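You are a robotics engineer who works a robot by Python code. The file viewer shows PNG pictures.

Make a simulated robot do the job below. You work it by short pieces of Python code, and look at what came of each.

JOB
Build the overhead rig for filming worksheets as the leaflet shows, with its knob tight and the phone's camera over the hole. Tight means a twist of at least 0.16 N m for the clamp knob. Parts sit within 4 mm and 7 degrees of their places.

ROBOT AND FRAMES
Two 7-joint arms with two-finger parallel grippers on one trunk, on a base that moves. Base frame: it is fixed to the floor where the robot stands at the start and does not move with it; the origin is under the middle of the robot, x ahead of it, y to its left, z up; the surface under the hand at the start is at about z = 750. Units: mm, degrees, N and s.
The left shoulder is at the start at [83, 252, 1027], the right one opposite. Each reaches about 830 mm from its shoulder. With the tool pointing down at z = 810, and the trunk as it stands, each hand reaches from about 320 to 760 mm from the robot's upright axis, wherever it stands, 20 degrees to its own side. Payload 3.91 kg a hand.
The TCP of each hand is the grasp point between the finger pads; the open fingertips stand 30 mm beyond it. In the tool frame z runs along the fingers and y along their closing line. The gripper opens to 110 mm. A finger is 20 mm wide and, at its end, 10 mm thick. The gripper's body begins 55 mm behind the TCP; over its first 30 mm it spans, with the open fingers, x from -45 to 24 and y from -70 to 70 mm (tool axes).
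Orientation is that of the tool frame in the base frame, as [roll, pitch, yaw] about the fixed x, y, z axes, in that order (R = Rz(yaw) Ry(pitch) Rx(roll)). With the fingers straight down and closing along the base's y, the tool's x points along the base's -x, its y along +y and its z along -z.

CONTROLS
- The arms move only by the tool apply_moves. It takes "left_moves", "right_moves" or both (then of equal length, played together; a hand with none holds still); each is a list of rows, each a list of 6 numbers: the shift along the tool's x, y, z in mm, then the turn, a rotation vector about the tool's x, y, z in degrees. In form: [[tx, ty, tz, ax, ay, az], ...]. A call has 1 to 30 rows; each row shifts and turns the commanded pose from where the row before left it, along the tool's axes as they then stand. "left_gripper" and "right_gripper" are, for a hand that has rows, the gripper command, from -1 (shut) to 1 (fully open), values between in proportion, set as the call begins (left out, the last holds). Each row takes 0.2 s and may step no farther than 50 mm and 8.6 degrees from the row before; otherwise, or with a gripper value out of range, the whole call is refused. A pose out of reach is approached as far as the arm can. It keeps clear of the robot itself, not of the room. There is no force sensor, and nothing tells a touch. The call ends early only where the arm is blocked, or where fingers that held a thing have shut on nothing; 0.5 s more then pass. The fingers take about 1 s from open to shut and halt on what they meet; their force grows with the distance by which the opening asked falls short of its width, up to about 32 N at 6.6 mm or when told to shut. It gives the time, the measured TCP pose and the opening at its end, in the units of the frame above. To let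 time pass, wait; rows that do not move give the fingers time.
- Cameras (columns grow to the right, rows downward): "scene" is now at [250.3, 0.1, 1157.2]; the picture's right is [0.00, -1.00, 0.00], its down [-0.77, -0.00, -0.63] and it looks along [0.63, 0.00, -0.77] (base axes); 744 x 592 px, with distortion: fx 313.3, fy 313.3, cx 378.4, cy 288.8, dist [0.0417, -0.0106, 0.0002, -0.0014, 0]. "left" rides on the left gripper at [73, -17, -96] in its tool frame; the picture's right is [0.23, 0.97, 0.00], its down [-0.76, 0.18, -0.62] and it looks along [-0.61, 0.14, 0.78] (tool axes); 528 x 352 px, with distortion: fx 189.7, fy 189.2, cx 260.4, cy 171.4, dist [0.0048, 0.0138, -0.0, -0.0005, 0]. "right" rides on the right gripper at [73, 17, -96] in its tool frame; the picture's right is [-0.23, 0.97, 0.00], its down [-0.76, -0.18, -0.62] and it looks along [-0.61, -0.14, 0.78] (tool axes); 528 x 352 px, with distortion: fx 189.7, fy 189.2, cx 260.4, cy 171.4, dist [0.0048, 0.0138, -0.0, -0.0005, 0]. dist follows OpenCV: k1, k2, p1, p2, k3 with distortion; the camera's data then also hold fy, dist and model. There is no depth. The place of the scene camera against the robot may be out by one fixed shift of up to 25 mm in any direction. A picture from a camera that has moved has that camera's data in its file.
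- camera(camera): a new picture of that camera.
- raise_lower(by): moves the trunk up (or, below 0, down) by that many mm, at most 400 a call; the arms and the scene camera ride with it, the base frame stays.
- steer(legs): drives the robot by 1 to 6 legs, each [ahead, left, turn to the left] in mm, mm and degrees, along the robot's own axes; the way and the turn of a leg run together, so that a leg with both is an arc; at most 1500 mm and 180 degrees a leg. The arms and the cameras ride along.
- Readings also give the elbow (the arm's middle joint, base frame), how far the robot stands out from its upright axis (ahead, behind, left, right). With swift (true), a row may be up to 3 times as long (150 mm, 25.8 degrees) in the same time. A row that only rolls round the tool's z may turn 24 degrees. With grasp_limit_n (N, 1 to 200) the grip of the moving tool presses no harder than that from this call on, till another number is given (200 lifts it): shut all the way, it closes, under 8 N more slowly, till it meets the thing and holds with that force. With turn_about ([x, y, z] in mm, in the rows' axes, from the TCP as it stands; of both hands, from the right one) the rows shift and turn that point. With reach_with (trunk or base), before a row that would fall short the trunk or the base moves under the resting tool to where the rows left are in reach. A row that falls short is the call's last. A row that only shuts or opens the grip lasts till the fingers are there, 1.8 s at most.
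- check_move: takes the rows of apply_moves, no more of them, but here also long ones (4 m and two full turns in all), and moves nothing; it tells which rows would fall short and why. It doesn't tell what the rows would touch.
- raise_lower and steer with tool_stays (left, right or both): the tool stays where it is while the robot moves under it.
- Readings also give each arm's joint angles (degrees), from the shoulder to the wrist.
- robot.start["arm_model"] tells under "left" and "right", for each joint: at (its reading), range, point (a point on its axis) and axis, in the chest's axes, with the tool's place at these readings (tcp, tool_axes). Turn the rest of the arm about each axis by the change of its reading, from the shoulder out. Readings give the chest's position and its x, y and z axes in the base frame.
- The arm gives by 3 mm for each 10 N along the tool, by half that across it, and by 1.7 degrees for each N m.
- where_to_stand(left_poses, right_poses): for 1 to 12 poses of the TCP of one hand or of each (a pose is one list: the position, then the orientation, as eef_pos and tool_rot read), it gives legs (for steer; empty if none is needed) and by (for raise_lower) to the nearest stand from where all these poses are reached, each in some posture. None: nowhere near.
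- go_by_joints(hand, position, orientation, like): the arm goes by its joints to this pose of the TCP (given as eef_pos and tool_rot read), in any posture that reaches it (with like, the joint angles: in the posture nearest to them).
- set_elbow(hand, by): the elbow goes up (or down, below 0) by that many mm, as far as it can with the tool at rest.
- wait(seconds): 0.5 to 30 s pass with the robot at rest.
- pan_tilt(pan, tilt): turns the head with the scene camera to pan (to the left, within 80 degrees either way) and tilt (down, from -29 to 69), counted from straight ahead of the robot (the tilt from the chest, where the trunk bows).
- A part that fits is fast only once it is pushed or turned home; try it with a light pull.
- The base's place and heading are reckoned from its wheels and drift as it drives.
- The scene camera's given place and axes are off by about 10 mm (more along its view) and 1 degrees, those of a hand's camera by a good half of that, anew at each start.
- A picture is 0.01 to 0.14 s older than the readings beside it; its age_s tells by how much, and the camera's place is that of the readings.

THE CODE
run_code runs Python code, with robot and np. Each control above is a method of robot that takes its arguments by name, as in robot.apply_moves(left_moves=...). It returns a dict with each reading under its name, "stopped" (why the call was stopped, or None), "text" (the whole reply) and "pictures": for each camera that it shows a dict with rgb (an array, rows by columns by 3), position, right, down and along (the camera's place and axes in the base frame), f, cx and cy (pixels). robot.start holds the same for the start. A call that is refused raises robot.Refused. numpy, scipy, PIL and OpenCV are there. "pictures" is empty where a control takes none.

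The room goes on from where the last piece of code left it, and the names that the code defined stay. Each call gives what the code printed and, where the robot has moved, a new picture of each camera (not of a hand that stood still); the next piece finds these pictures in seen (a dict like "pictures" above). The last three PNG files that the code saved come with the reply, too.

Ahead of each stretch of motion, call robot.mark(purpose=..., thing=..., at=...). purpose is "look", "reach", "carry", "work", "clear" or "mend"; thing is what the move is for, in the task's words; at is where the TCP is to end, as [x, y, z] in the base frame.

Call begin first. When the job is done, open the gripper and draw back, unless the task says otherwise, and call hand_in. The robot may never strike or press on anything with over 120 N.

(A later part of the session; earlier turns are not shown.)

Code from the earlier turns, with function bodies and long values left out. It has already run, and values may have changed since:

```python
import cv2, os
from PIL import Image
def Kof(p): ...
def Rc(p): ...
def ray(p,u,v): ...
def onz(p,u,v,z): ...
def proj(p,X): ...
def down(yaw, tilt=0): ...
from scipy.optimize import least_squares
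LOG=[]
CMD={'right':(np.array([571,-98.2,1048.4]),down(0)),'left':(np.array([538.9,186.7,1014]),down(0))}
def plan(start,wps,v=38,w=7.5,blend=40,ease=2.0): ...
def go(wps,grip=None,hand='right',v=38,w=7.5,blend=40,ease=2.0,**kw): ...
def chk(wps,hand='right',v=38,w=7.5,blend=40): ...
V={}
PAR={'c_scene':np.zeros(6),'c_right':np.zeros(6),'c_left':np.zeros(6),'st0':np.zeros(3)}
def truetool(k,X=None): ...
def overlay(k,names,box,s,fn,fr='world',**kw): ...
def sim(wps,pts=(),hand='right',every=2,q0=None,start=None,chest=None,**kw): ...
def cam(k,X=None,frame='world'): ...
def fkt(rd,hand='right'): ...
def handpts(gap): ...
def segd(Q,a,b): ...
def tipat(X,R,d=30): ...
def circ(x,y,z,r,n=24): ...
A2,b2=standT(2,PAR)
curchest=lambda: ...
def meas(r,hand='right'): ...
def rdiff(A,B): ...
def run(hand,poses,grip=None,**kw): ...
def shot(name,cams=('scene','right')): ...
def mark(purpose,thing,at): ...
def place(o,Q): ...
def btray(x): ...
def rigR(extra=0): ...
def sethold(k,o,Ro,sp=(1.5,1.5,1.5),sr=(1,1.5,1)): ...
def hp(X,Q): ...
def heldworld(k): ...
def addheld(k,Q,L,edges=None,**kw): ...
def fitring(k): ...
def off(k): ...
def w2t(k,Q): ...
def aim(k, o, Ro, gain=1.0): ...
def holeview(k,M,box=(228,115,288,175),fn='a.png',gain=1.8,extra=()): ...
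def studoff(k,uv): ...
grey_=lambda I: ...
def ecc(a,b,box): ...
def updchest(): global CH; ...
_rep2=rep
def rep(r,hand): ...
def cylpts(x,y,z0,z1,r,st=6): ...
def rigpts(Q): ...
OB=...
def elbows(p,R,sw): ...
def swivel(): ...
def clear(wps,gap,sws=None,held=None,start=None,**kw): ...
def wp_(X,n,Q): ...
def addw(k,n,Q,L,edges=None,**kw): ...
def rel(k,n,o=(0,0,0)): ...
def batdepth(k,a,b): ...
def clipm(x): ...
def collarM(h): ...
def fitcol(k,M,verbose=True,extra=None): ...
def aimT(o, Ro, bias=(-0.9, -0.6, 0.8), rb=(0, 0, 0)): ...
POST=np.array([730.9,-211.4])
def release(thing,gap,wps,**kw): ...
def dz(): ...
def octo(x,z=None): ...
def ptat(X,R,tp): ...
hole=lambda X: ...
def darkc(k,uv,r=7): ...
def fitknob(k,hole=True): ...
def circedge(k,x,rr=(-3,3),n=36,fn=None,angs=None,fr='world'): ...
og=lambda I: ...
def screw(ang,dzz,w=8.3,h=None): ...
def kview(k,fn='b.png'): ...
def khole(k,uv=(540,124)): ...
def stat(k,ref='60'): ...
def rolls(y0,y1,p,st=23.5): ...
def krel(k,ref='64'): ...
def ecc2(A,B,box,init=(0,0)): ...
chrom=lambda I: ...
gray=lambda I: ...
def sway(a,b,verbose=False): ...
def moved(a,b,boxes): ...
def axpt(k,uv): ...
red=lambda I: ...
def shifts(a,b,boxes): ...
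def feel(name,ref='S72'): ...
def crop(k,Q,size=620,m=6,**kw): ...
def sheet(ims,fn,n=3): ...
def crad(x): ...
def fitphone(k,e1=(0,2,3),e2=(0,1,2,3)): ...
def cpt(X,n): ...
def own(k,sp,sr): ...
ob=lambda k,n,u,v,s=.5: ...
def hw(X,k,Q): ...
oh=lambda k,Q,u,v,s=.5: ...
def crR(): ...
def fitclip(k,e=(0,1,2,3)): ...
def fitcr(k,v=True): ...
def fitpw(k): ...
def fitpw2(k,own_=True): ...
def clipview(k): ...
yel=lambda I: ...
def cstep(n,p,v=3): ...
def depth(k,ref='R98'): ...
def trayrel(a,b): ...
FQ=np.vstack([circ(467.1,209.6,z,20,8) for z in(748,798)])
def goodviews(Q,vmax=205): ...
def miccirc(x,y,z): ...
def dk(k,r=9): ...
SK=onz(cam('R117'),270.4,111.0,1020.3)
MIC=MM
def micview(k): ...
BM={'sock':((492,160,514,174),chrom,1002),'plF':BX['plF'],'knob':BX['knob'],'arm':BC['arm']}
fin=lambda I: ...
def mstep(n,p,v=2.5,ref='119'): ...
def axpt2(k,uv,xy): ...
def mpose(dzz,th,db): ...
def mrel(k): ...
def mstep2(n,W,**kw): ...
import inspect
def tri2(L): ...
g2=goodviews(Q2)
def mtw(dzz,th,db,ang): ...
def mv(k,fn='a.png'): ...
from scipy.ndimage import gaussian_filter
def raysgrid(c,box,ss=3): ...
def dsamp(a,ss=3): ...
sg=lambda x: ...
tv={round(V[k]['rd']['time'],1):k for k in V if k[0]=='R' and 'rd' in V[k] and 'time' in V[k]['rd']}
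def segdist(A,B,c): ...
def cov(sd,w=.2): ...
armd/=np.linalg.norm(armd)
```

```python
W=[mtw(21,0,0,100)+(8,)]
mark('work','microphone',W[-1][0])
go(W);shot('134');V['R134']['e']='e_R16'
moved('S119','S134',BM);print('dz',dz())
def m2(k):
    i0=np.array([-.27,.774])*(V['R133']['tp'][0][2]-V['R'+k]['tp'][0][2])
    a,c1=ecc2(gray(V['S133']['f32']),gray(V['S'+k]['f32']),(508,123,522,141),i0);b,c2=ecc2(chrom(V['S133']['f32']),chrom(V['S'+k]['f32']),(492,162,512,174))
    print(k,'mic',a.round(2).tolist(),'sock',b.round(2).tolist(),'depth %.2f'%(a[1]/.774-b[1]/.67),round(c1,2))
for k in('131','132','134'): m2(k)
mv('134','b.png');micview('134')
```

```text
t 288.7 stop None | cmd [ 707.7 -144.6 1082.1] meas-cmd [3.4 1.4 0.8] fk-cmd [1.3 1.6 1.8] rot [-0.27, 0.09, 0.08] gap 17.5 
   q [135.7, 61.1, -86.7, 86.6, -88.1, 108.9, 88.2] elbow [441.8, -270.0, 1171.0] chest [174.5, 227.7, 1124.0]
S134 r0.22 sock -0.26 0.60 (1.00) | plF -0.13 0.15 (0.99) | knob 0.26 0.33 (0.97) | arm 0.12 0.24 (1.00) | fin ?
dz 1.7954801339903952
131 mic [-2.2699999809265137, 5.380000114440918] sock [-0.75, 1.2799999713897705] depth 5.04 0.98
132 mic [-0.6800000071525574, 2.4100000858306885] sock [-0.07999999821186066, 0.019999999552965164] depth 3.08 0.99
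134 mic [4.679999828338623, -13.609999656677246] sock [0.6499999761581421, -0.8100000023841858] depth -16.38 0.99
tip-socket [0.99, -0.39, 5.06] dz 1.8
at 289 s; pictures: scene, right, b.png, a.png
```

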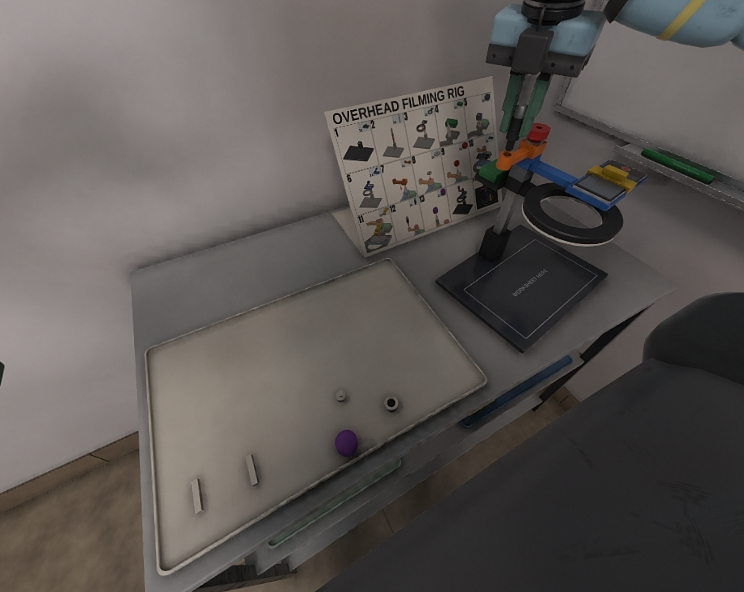

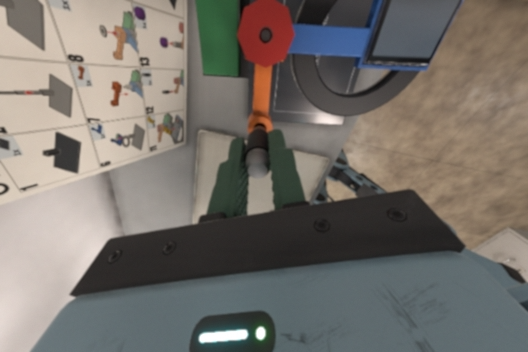

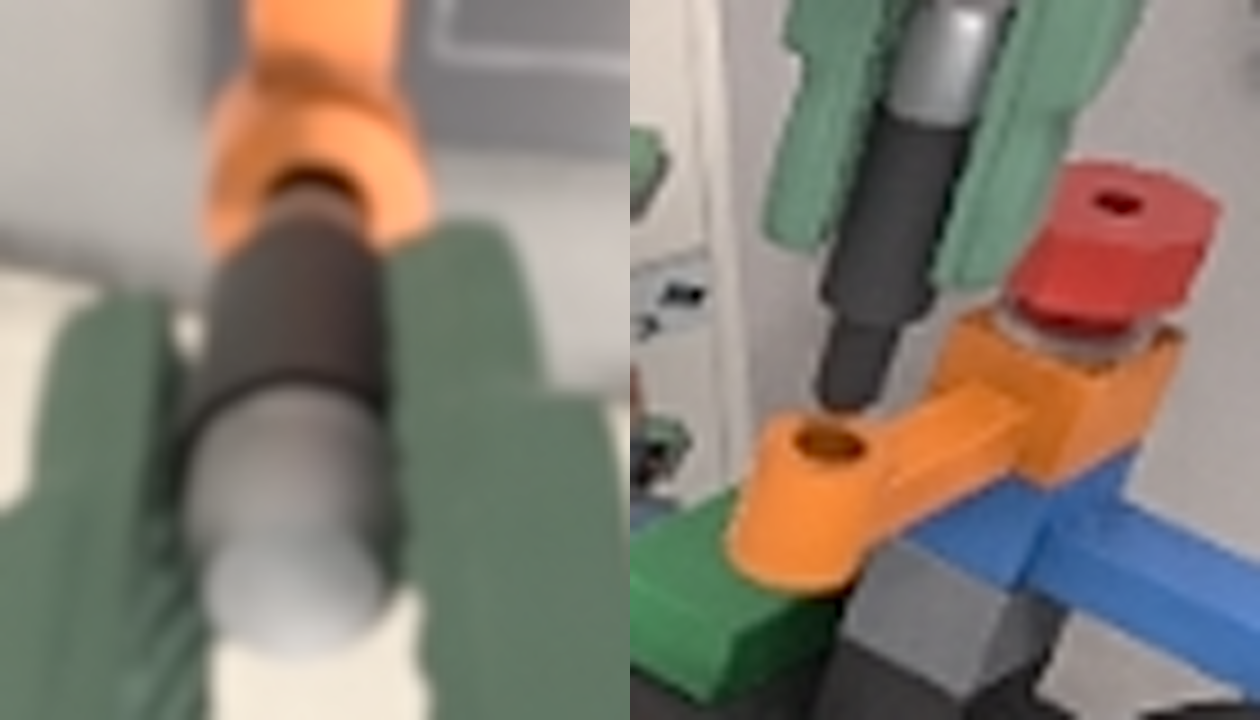

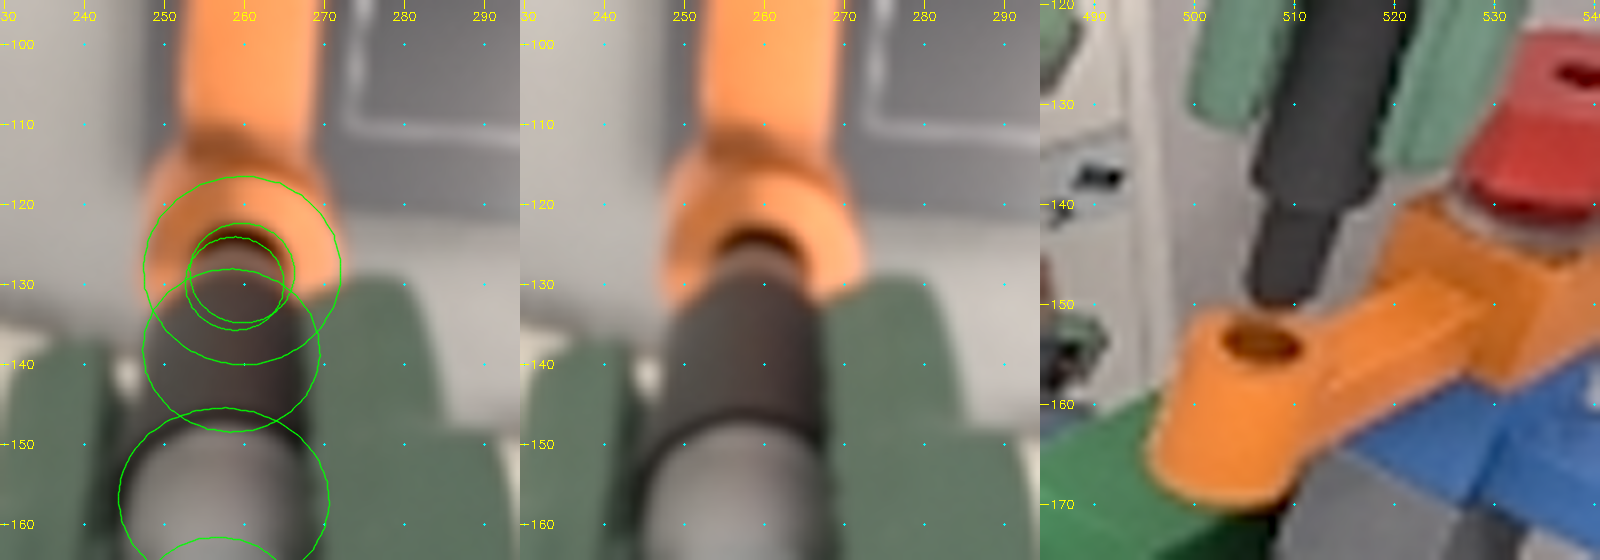

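```python
W=[mtw(0,0,0,100)+(5,),mtw(-8.5,2.2,.7,100)+(2.5,)]
mark('work','microphone',W[-1][0])
go(W,blend=0);shot('135');V['R135']['e']='e_R16'
moved('S119','S135',BM);print('dz',dz());m2('135');mv('135')
```

```text
t 291.0 stop None | cmd [ 707.  -142.5 1052.5] meas-cmd [0.9 2.5 4.9] fk-cmd [1.  2.8 5.4] rot [0.24, -0.11, 0.16] gap 17.5 
   q [133.0, 62.3, -87.3, 90.1, -90.3, 105.9, 89.8] elbow [439.7, -270.6, 1157.6] chest [175.1, 228.4, 1123.2]
S135 r0.06 sock -1.87 2.92 (0.99) | plF -0.08 0.04 (0.99) | knob -0.26 0.56 (0.93) | arm -0.64 0.42 (1.00) | fin ?
dz 5.418444262566254
135 mic [-2.8499999046325684, 6.070000171661377] sock [-1.0199999809265137, 1.7000000476837158] depth 5.31 0.99
at 291 s; pictures: scene, right, a.png
```

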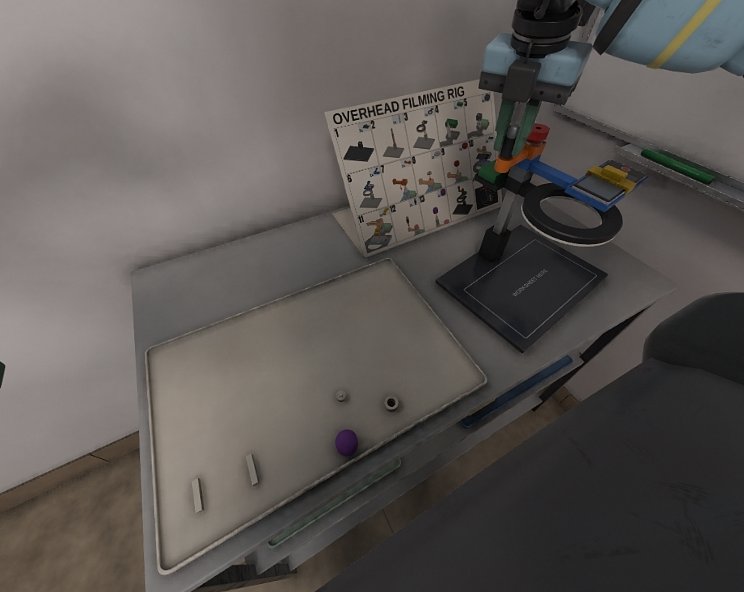

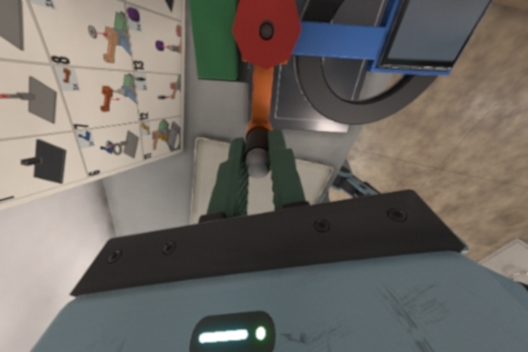

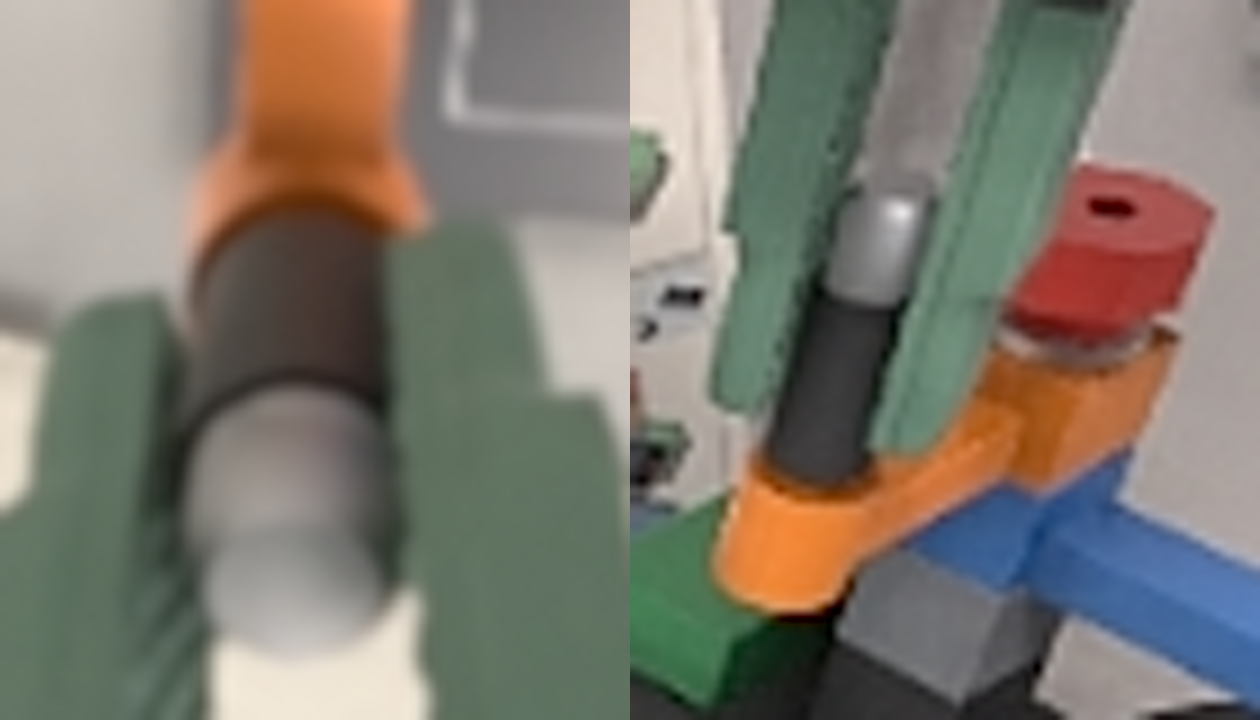

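```python
W=[mtw(.7,.3,0,100)+(3,)]
mark('work','microphone',W[-1][0])
go(W,blend=0);shot('136');V['R136']['e']='e_R16'
moved('S119','S136',BM);print('dz',dz());m2('136');mv('136')
```

```text
t 292.3 stop None | cmd [ 707.6 -144.4 1061.8] meas-cmd [ 2.9  1.  -0.1] fk-cmd [1.4 1.4 0.9] rot [-0.32, 0.31, -0.05] gap 17.5 
   q [133.2, 62.1, -86.7, 88.3, -89.0, 106.8, 88.9] elbow [438.4, -272.5, 1161.4] chest [175.2, 227.4, 1124.7]
S136 r0.05 sock -0.67 0.70 (1.00) | plF -0.10 0.01 (0.99) | knob 0.29 0.26 (0.94) | arm -0.05 0.16 (1.00) | fin ?
dz 0.8634554496497913
136 mic [-0.6600000262260437, 2.0299999713897705] sock [0.3100000023841858, -0.6200000047683716] depth 3.56 0.99
at 292 s; pictures: scene, right, a.png
```

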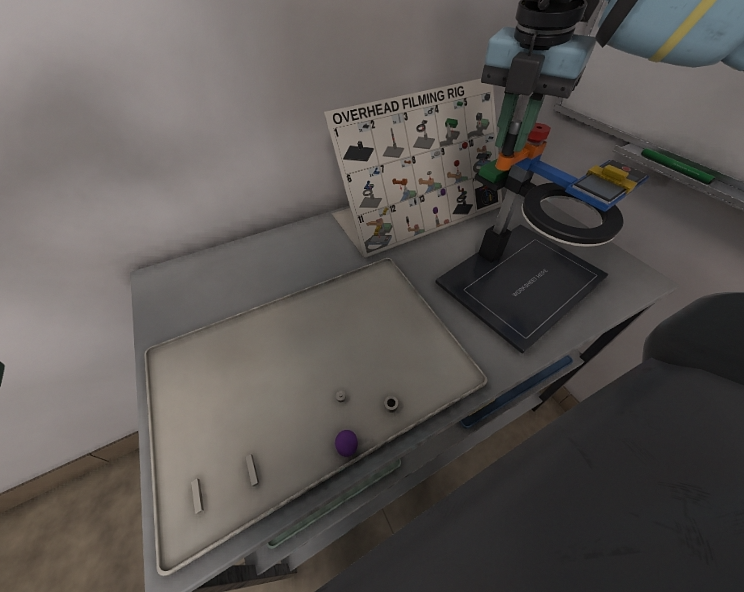

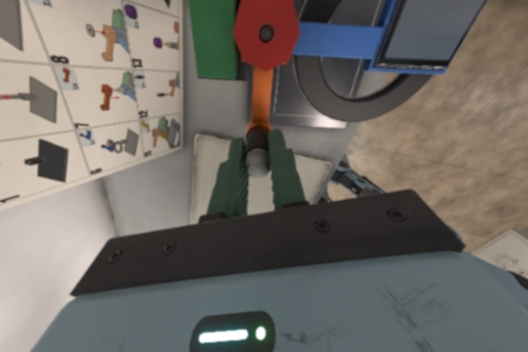

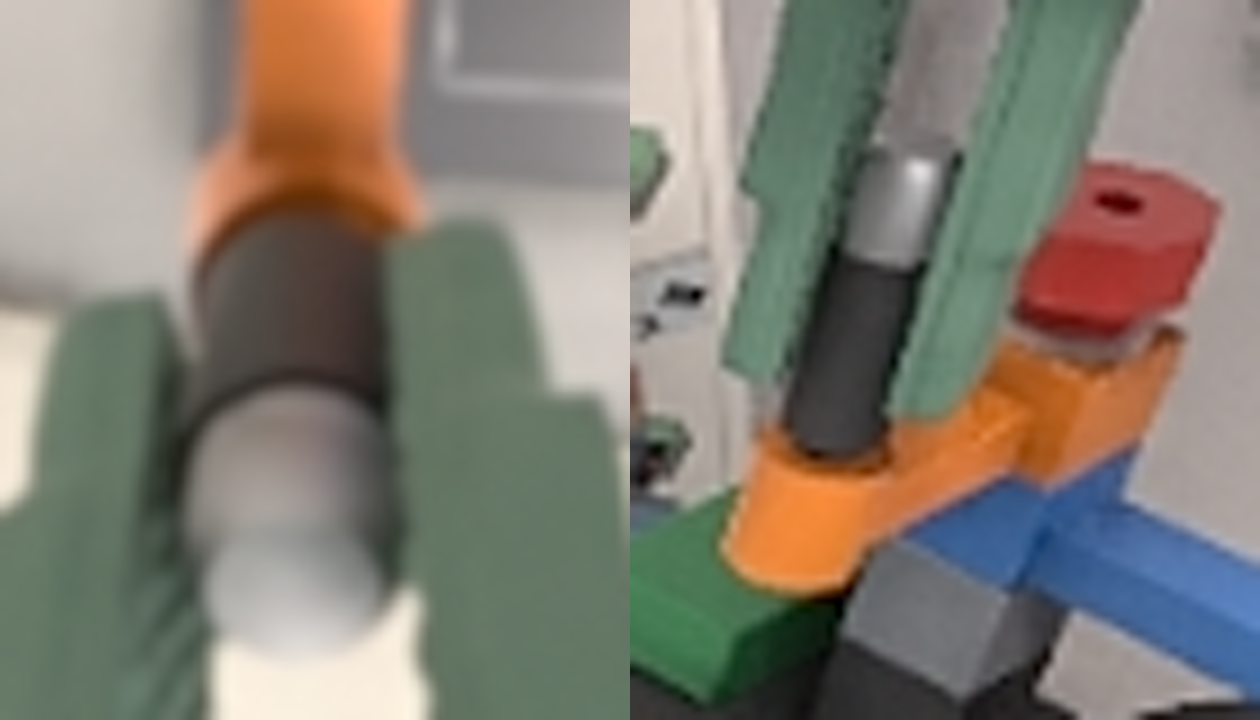

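```python
g=goodviews(FQ);print(g[:14])
ks=['R114','R115','R53','R54','R12','S1','S12','S136','S103']
sheet([crop(k,FQ,480,gain=1.3,gamma=.7) for k in ks],'a.png',3)
```

```text
[(5518, 'R53'), (5515, 'R54'), (4728, 'R116'), (4720, 'R115'), (2551, 'R114'), (1452, 'R13'), (1452, 'R12'), (1316, 'R0'), (1150, 'R125'), (1141, 'R130'), (1133, 'R124'), (1131, 'R121'), (1123, 'R120'), (1100, 'R119')]
at 292 s; pictures: a.png
```

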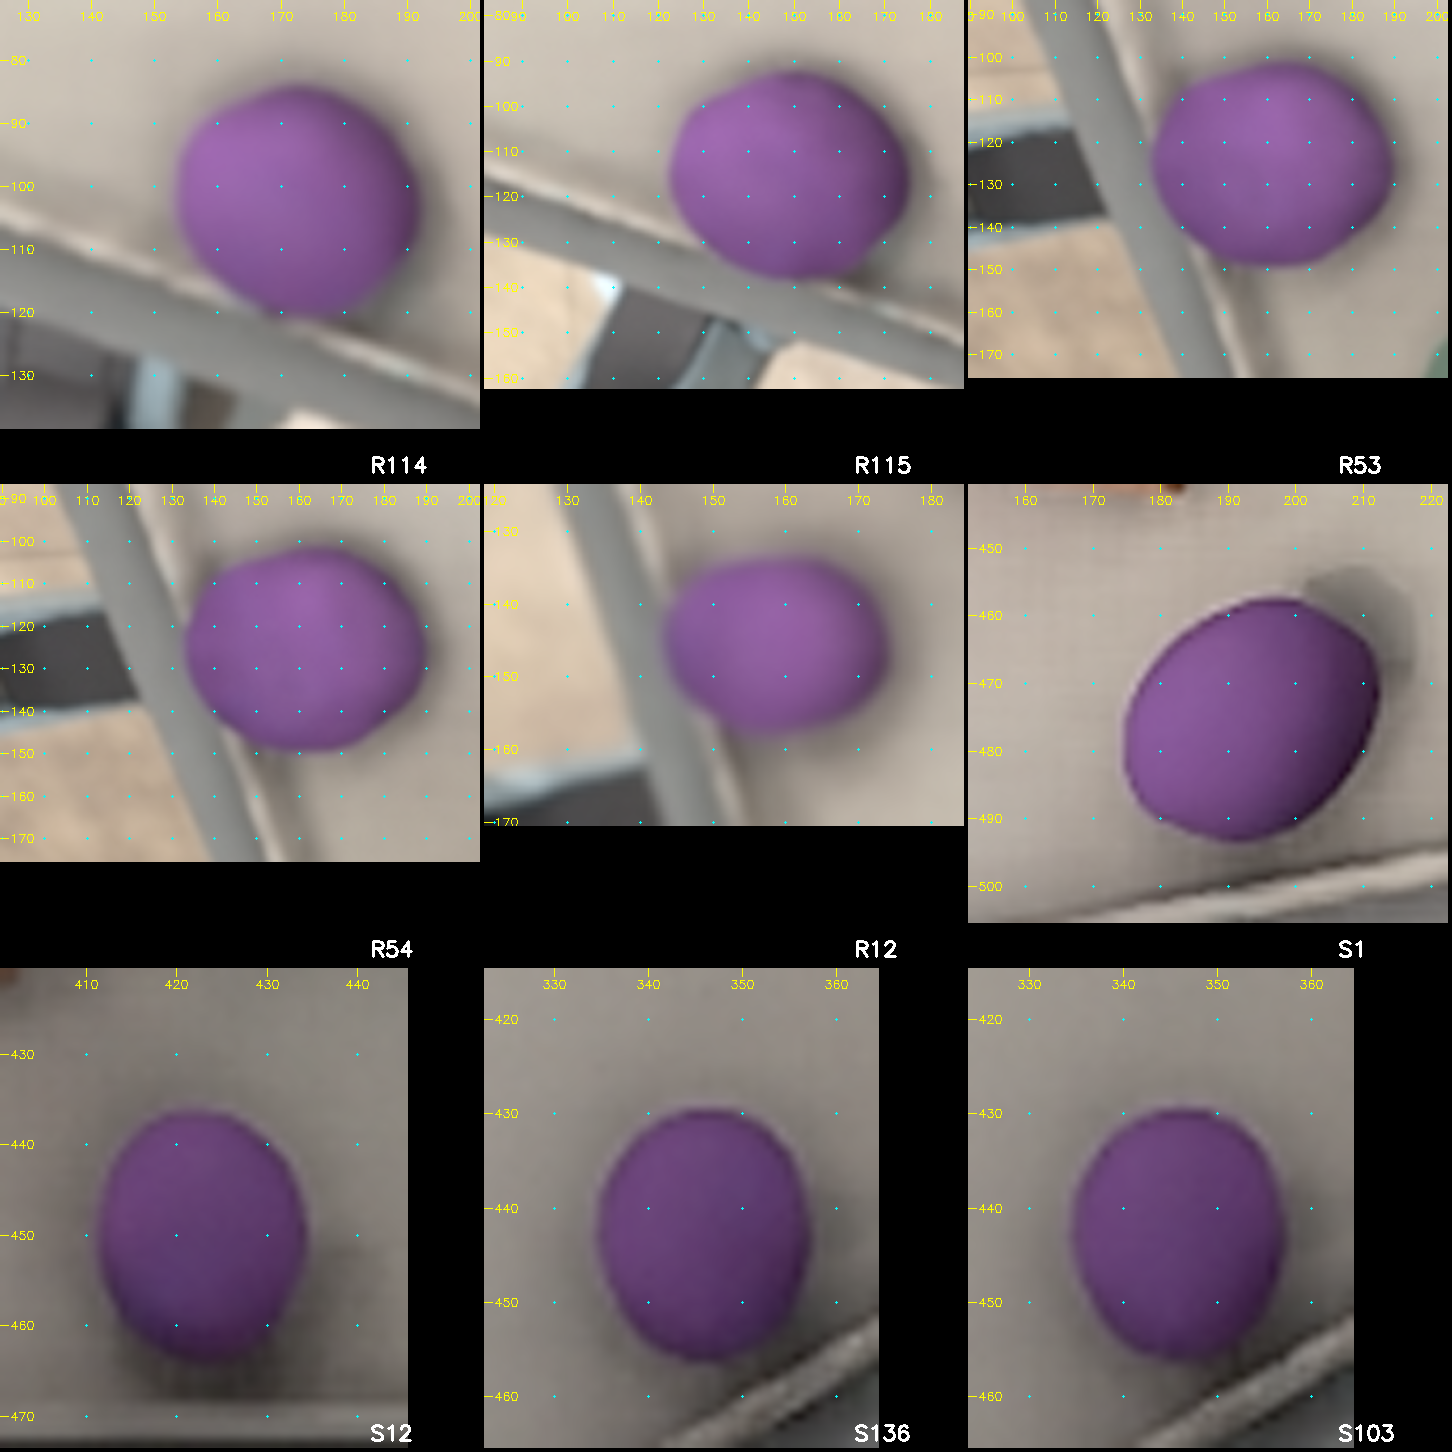

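```python
def purp(im): return (im[...,0]+im[...,2])/2-im[...,1]
def bsil(k,C,n=60,rad=30,fr='world'):
    c=cam(k,PAR,fr);Q=np.array(C)+rad*np.array([[a,b,d] for a in(-1,1) for b in(-1,1) for d in(-1,1)]);u=proj(c,Q);x0,y0=np.clip(u.min(0),0,None).astype(int);x1,y1=u.max(0).astype(int)
    im=c['f32'][y0:y1,x0:x1];P=purp(im).astype(np.float32);m=(P>.35*P.max()).astype(np.uint8);cn=max(cv2.findContours(m,cv2.RETR_EXTERNAL,cv2.CHAIN_APPROX_NONE)[0],key=len)[:,0].astype(float);c0=cn.mean(0);out=[]
    from scipy.ndimage import map_coordinates
    for q in cn[np.linspace(0,len(cn),n,endpoint=False).astype(int)]:
        d=(q-c0)/np.linalg.norm(q-c0);t=np.linspace(-3,3,61);uv=q+t[:,None]*d;pr=map_coordinates(im[...,1],[uv[:,1],uv[:,0]],order=3,mode='nearest');out.append(uv[np.argmax(np.abs(np.gradient(pr)))]+[x0,y0])
    return np.array(out)
def revres(o,D,C,prof,Ro=np.eye(3)):
    # signed distance of each ray to the convex solid of revolution (prof: z,r)
    o=Ro.T@(o-C);D=D@Ro;t0=(np.array([0,0,20])-o)@D.T;P=o+D[:,None]*(t0[:,None]+np.linspace(-20,20,161))[...,None];r=np.hypot(P[...,0],P[...,1]);z=P[...,2]
    pf=np.vstack([[prof[0][0],0],prof,[prof[-1][0],0]]);e=np.diff(pf,axis=0);n=np.c_[-e[:,1],e[:,0]];n/=np.linalg.norm(n,axis=1)[:,None]
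    return np.max([(z-a[0])*b[0]+(r-a[1])*b[1] for a,b in zip(pf[:-1],n)],0).min(1)
ks=['R114','R115','R53','R12','R0','S1','S12','S103','R125'];SI={}
for k in ks: c=cam(k);uv=bsil(k,[467,209.6,774]);SI[k]=(c['position'],np.array([ray(c,*q) for q in uv]),uv)
def bprof(x): return np.c_[np.array([0,.2,.4,.6,.8,.92,1])*x[0],x[1:8]]
def f(x):
    return np.r_[np.concatenate([revres(*SI[k][:2],np.r_[x[8:10]+x[10+2*i:12+2*i],752],bprof(x))*250/np.linalg.norm(SI[k][0]-[467,209,774]) for i,k in enumerate(ks)]),x[10:]*.3,np.diff(x[1:8],2)*.02]
s=least_squares(f,np.r_[44,11,15,16.5,16.3,13.5,9,4,467,209.6,np.zeros(2*len(ks))],loss='soft_l1',f_scale=.4);print(bprof(s.x).round(1).tolist(),s.x[8:10],np.sqrt(np.mean(s.fun**2)));print(dict(zip(ks,s.x[10:].reshape(-1,2).round(1).tolist())))
BP=bprof(s.x);BC=np.r_[s.x[8:10],752]
sheet([crop(k,FQ,480,gain=1.3,gamma=.7,polys=[circ(*BC[:2],752+z,r) for z,r in BP],pts=SI[k][2]) for k in ks],'a.png',3)
```

```text
[[0.0, 9.7], [7.1, 16.2], [14.1, 15.9], [21.2, 16.1], [28.3, 12.9], [32.5, 5.2], [35.4, 0.0]] [468.  208.9] 0.5201578950150266
{'R114': [-0.3, -0.7], 'R115': [-0.3, -0.7], 'R53': [1.4, 1.2], 'R12': [1.4, 1.2], 'R0': [0.1, -0.2], 'S1': [-0.7, -0.4], 'S12': [-0.8, 0.8], 'S103': [-1.1, 0.7], 'R125': [0.9, -4.3]}
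at 292 s; pictures: a.png
```

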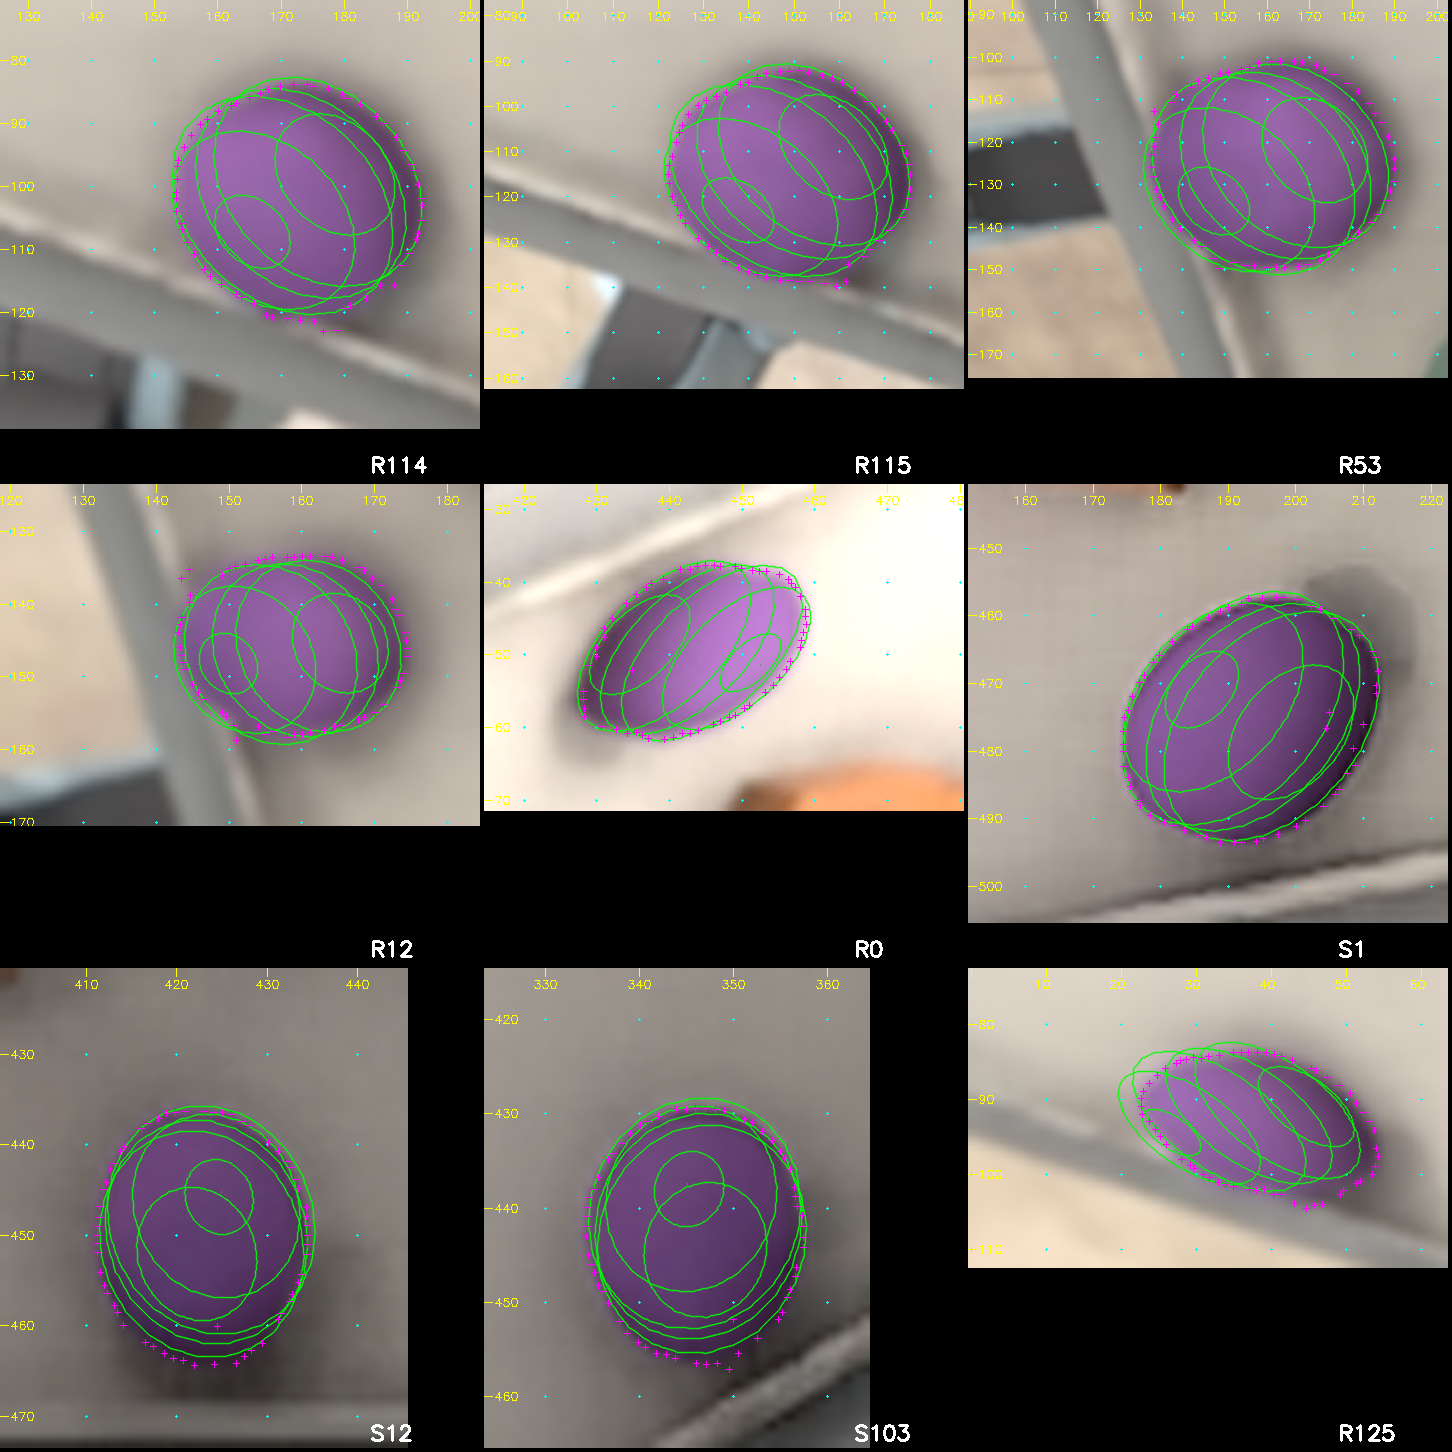

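```python
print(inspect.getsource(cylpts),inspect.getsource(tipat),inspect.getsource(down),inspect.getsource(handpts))
OB['mic']=np.vstack([circ(SK[0],SK[1],z,9) for z in np.arange(1022,1068,2)])
BC=np.array([467.9,208.4,752.]);OB['ball']=np.vstack([circ(*BC[:2],752+z,np.interp(z,*BP.T)) for z in np.arange(0,35,2)])
Rg=down(-160,-6);pg=ptat(BC+[0,0,14],Rg,[0,0,24])[0]-[0,0,1];print(pg)
p,R=CMD['right']
W=[(p-np.r_[armd,0]*40+[0,0,22],R,16),(np.array([590,40,1010.]),down(-195,-5)),(pg+[0,0,50],Rg)]
clear(W,44,blend=25);sim(W,every=3,blend=25);chk(W,blend=25)
clear([(pg,Rg)],44,start=W[-1])
```

```text
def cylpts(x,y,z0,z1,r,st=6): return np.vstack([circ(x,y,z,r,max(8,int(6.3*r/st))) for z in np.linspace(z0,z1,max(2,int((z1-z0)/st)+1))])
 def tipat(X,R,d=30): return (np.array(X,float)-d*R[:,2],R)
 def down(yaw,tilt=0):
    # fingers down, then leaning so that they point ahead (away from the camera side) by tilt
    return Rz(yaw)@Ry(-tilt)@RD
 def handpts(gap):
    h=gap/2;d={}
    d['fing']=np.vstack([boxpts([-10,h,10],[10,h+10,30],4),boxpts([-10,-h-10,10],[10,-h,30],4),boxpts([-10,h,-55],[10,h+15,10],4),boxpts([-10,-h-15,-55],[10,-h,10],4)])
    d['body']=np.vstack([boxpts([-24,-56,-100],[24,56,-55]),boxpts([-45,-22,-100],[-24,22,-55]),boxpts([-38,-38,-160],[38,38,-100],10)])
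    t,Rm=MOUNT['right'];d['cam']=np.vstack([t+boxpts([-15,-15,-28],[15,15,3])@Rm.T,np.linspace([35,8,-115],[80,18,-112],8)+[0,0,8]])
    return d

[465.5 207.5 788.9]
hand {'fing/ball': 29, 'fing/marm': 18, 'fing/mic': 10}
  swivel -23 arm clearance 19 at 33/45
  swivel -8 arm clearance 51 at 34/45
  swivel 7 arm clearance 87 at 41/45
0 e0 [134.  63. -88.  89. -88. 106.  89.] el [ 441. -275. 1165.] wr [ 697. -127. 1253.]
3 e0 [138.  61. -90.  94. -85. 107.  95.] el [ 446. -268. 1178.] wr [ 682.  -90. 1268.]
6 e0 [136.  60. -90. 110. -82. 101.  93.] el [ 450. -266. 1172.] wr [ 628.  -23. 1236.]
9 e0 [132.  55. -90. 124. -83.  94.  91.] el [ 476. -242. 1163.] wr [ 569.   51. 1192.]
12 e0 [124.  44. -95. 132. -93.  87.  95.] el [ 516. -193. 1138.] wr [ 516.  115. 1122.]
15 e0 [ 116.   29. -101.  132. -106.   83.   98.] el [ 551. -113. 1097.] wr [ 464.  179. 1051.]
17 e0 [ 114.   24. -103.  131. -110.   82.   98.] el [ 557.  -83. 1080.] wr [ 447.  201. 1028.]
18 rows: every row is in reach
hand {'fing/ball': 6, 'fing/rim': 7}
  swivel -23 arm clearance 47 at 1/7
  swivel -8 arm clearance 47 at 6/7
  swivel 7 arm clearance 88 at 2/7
at 292 s; pictures: scene
```

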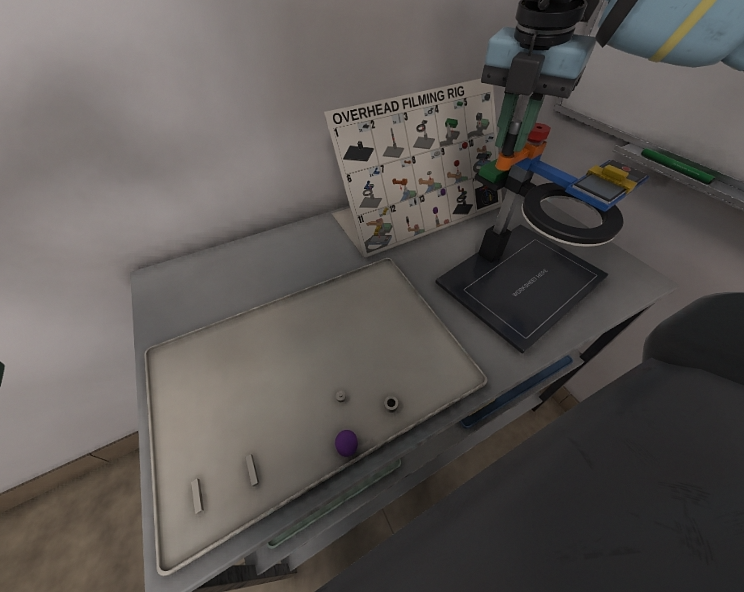

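```python
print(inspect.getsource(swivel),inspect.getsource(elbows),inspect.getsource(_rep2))
for k in ['R53','R57','R58','R59','R86','R87','R113','R114','R115','R117','R136']:
    rd=V[k]['rd'];p,R=V[k]['cmd']['right'];E=A2@np.array(rd['right_elbow'])+b2
    sws=np.arange(-60,60,1.);d=[np.linalg.norm(elbows(p,R,s)[1]-E) for s in sws];print(k,p.round(),E.round(),'sw',sws[np.argmin(d)],round(min(d)))
ps=plan(CMD['right'],[w[:2] for w in W]+[(pg,Rg)],v=30,w=6,blend=25)
for sw in(-25,-10,5):
    o=[]
    for p,R in ps[8::2]:
        S,E,Wr,_=elbows(p,R,sw);u=(Wr-E)/np.linalg.norm(Wr-E);o.append((E.round().tolist(),min((round(min(segd(Q,E,Wr-60*u)-68,segd(Q,S,E)-70)),n) for n,Q in OB.items())))
    print(sw,o)
```

```text
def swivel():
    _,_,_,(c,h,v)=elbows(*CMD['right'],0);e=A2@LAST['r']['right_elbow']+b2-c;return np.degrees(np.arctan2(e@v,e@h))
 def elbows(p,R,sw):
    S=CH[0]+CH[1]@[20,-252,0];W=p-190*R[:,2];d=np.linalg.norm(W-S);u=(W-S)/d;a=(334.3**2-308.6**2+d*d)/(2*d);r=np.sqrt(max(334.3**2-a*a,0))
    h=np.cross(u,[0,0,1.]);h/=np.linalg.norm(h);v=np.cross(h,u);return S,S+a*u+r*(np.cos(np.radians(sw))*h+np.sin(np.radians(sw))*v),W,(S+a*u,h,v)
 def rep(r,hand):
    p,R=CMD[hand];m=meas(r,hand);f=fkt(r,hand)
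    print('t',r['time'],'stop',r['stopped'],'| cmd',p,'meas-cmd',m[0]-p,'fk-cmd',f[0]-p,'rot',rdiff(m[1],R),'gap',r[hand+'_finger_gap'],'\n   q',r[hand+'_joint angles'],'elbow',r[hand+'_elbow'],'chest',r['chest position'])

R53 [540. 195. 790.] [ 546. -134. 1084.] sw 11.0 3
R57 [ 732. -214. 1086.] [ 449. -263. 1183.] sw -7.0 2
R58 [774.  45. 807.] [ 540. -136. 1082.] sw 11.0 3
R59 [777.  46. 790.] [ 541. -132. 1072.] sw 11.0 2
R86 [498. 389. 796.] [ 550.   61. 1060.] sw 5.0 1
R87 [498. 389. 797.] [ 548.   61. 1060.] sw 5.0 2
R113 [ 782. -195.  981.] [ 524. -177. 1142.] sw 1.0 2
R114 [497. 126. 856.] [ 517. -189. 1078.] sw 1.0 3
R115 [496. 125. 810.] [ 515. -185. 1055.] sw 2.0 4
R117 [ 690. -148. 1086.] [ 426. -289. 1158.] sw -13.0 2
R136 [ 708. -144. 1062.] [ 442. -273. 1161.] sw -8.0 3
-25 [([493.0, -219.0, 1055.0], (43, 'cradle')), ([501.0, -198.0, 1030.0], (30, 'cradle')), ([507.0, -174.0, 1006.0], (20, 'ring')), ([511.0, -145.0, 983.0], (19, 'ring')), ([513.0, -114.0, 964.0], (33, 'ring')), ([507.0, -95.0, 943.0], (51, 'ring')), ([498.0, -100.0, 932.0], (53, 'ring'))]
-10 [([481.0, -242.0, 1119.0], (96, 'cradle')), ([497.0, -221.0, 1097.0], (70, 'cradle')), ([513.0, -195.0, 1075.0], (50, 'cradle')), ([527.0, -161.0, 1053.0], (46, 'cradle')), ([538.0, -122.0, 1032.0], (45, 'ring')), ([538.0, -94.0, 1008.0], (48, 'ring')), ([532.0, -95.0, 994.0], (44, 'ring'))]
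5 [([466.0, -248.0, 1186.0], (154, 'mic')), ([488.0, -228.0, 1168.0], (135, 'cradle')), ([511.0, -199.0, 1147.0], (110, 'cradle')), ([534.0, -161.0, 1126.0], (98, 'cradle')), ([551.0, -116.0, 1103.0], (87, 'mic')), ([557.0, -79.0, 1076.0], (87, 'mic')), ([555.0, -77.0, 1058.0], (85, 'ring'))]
at 292 s; pictures: none, as the robot has not moved
```

```python
ps=plan(CMD['right'],W,blend=25)
n=next(i for i,(p,R) in enumerate(ps) if np.linalg.norm(p-CMD['right'][0])>40)+1
mark('clear','microphone',W[0][0]);run('right',[CMD['right']]*2+plan(CMD['right'],W[:1]),grip=44)
shot('137');V['R137']['e']='e_R16';moved('S119','S137',BM)
mv('137','b.png')
```

```text
t 294.7 stop None | cmd [ 695.1 -106.4 1083.8] meas-cmd [2.2 1.5 1.4] fk-cmd [2.3 2.  1. ] rot [-0.32, 0.31, -0.05] gap 44.4 
   q [134.7, 59.1, -84.9, 91.5, -86.5, 109.6, 95.5] elbow [452.2, -260.9, 1171.8] chest [175.2, 227.5, 1124.7]
S137 r0.24 sock -0.35 0.69 (1.00) | plF -0.09 0.06 (0.99) | knob -0.20 0.23 (0.99) | arm -0.09 0.20 (1.00) | fin 4.70 -4.21 (0.83)
at 295 s; pictures: scene, right, b.png
```

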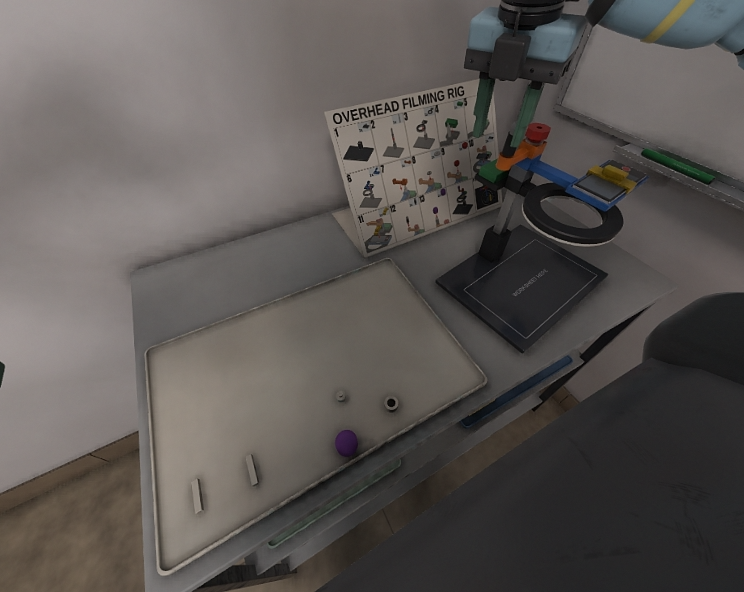

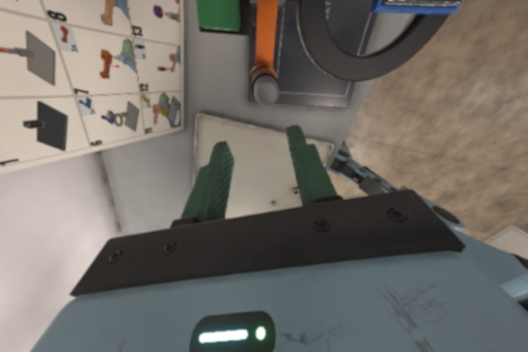

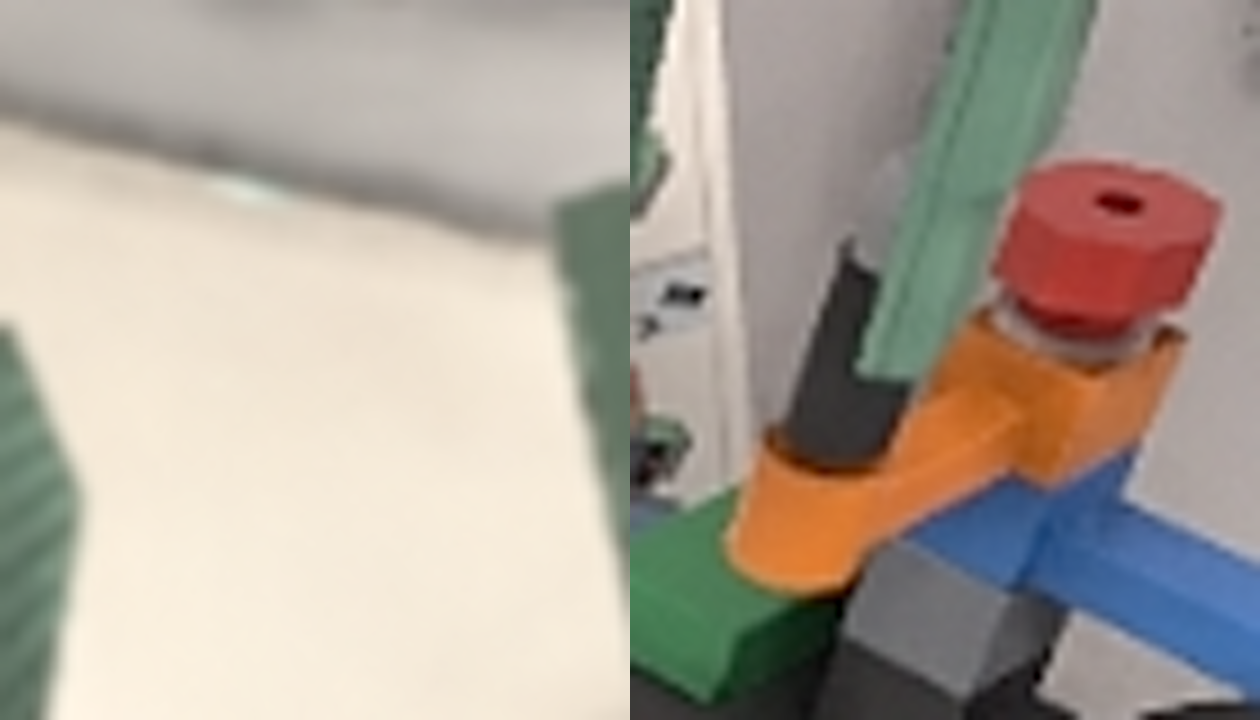

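```python
mark('reach','foam windscreen',pg)
go(W[1:],blend=60);shot('138')
k='R138';c=cam(k);uv=bsil(k,BC+[0,0,17]);D=np.array([ray(c,*q) for q in uv])
s=least_squares(lambda x:revres(c['position'],D,np.r_[x[:2],752],BP)-x[2],np.r_[BC[:2],0],loss='soft_l1',f_scale=.3);print(s.x.round(2).tolist())
print('true-cmd',(truetool(k)[0]-CMD['right'][0]).round(2))
overlay(k,[circ(*BC[:2],752+z,r) for z,r in BP[[1,4]]],(180,60,340,220),5,'a.png');mv('138','b.png')
```

```text
t 298.1 stop None | cmd [465.5 207.5 838.9] meas-cmd [0.4 1.6 1.3] fk-cmd [0.2 1.2 1.5] rot [-0.42, 0.27, -0.08] gap 44.4 
   q [110.2, 24.0, -99.9, 130.2, -110.1, 85.8, 96.0] elbow [551.7, -84.3, 1062.4] chest [175.1, 227.4, 1125.2]
[466.58, 209.78, 0.2]
true-cmd [0.  0.9 1. ]
at 298 s; pictures: scene, right, a.png, b.png
```

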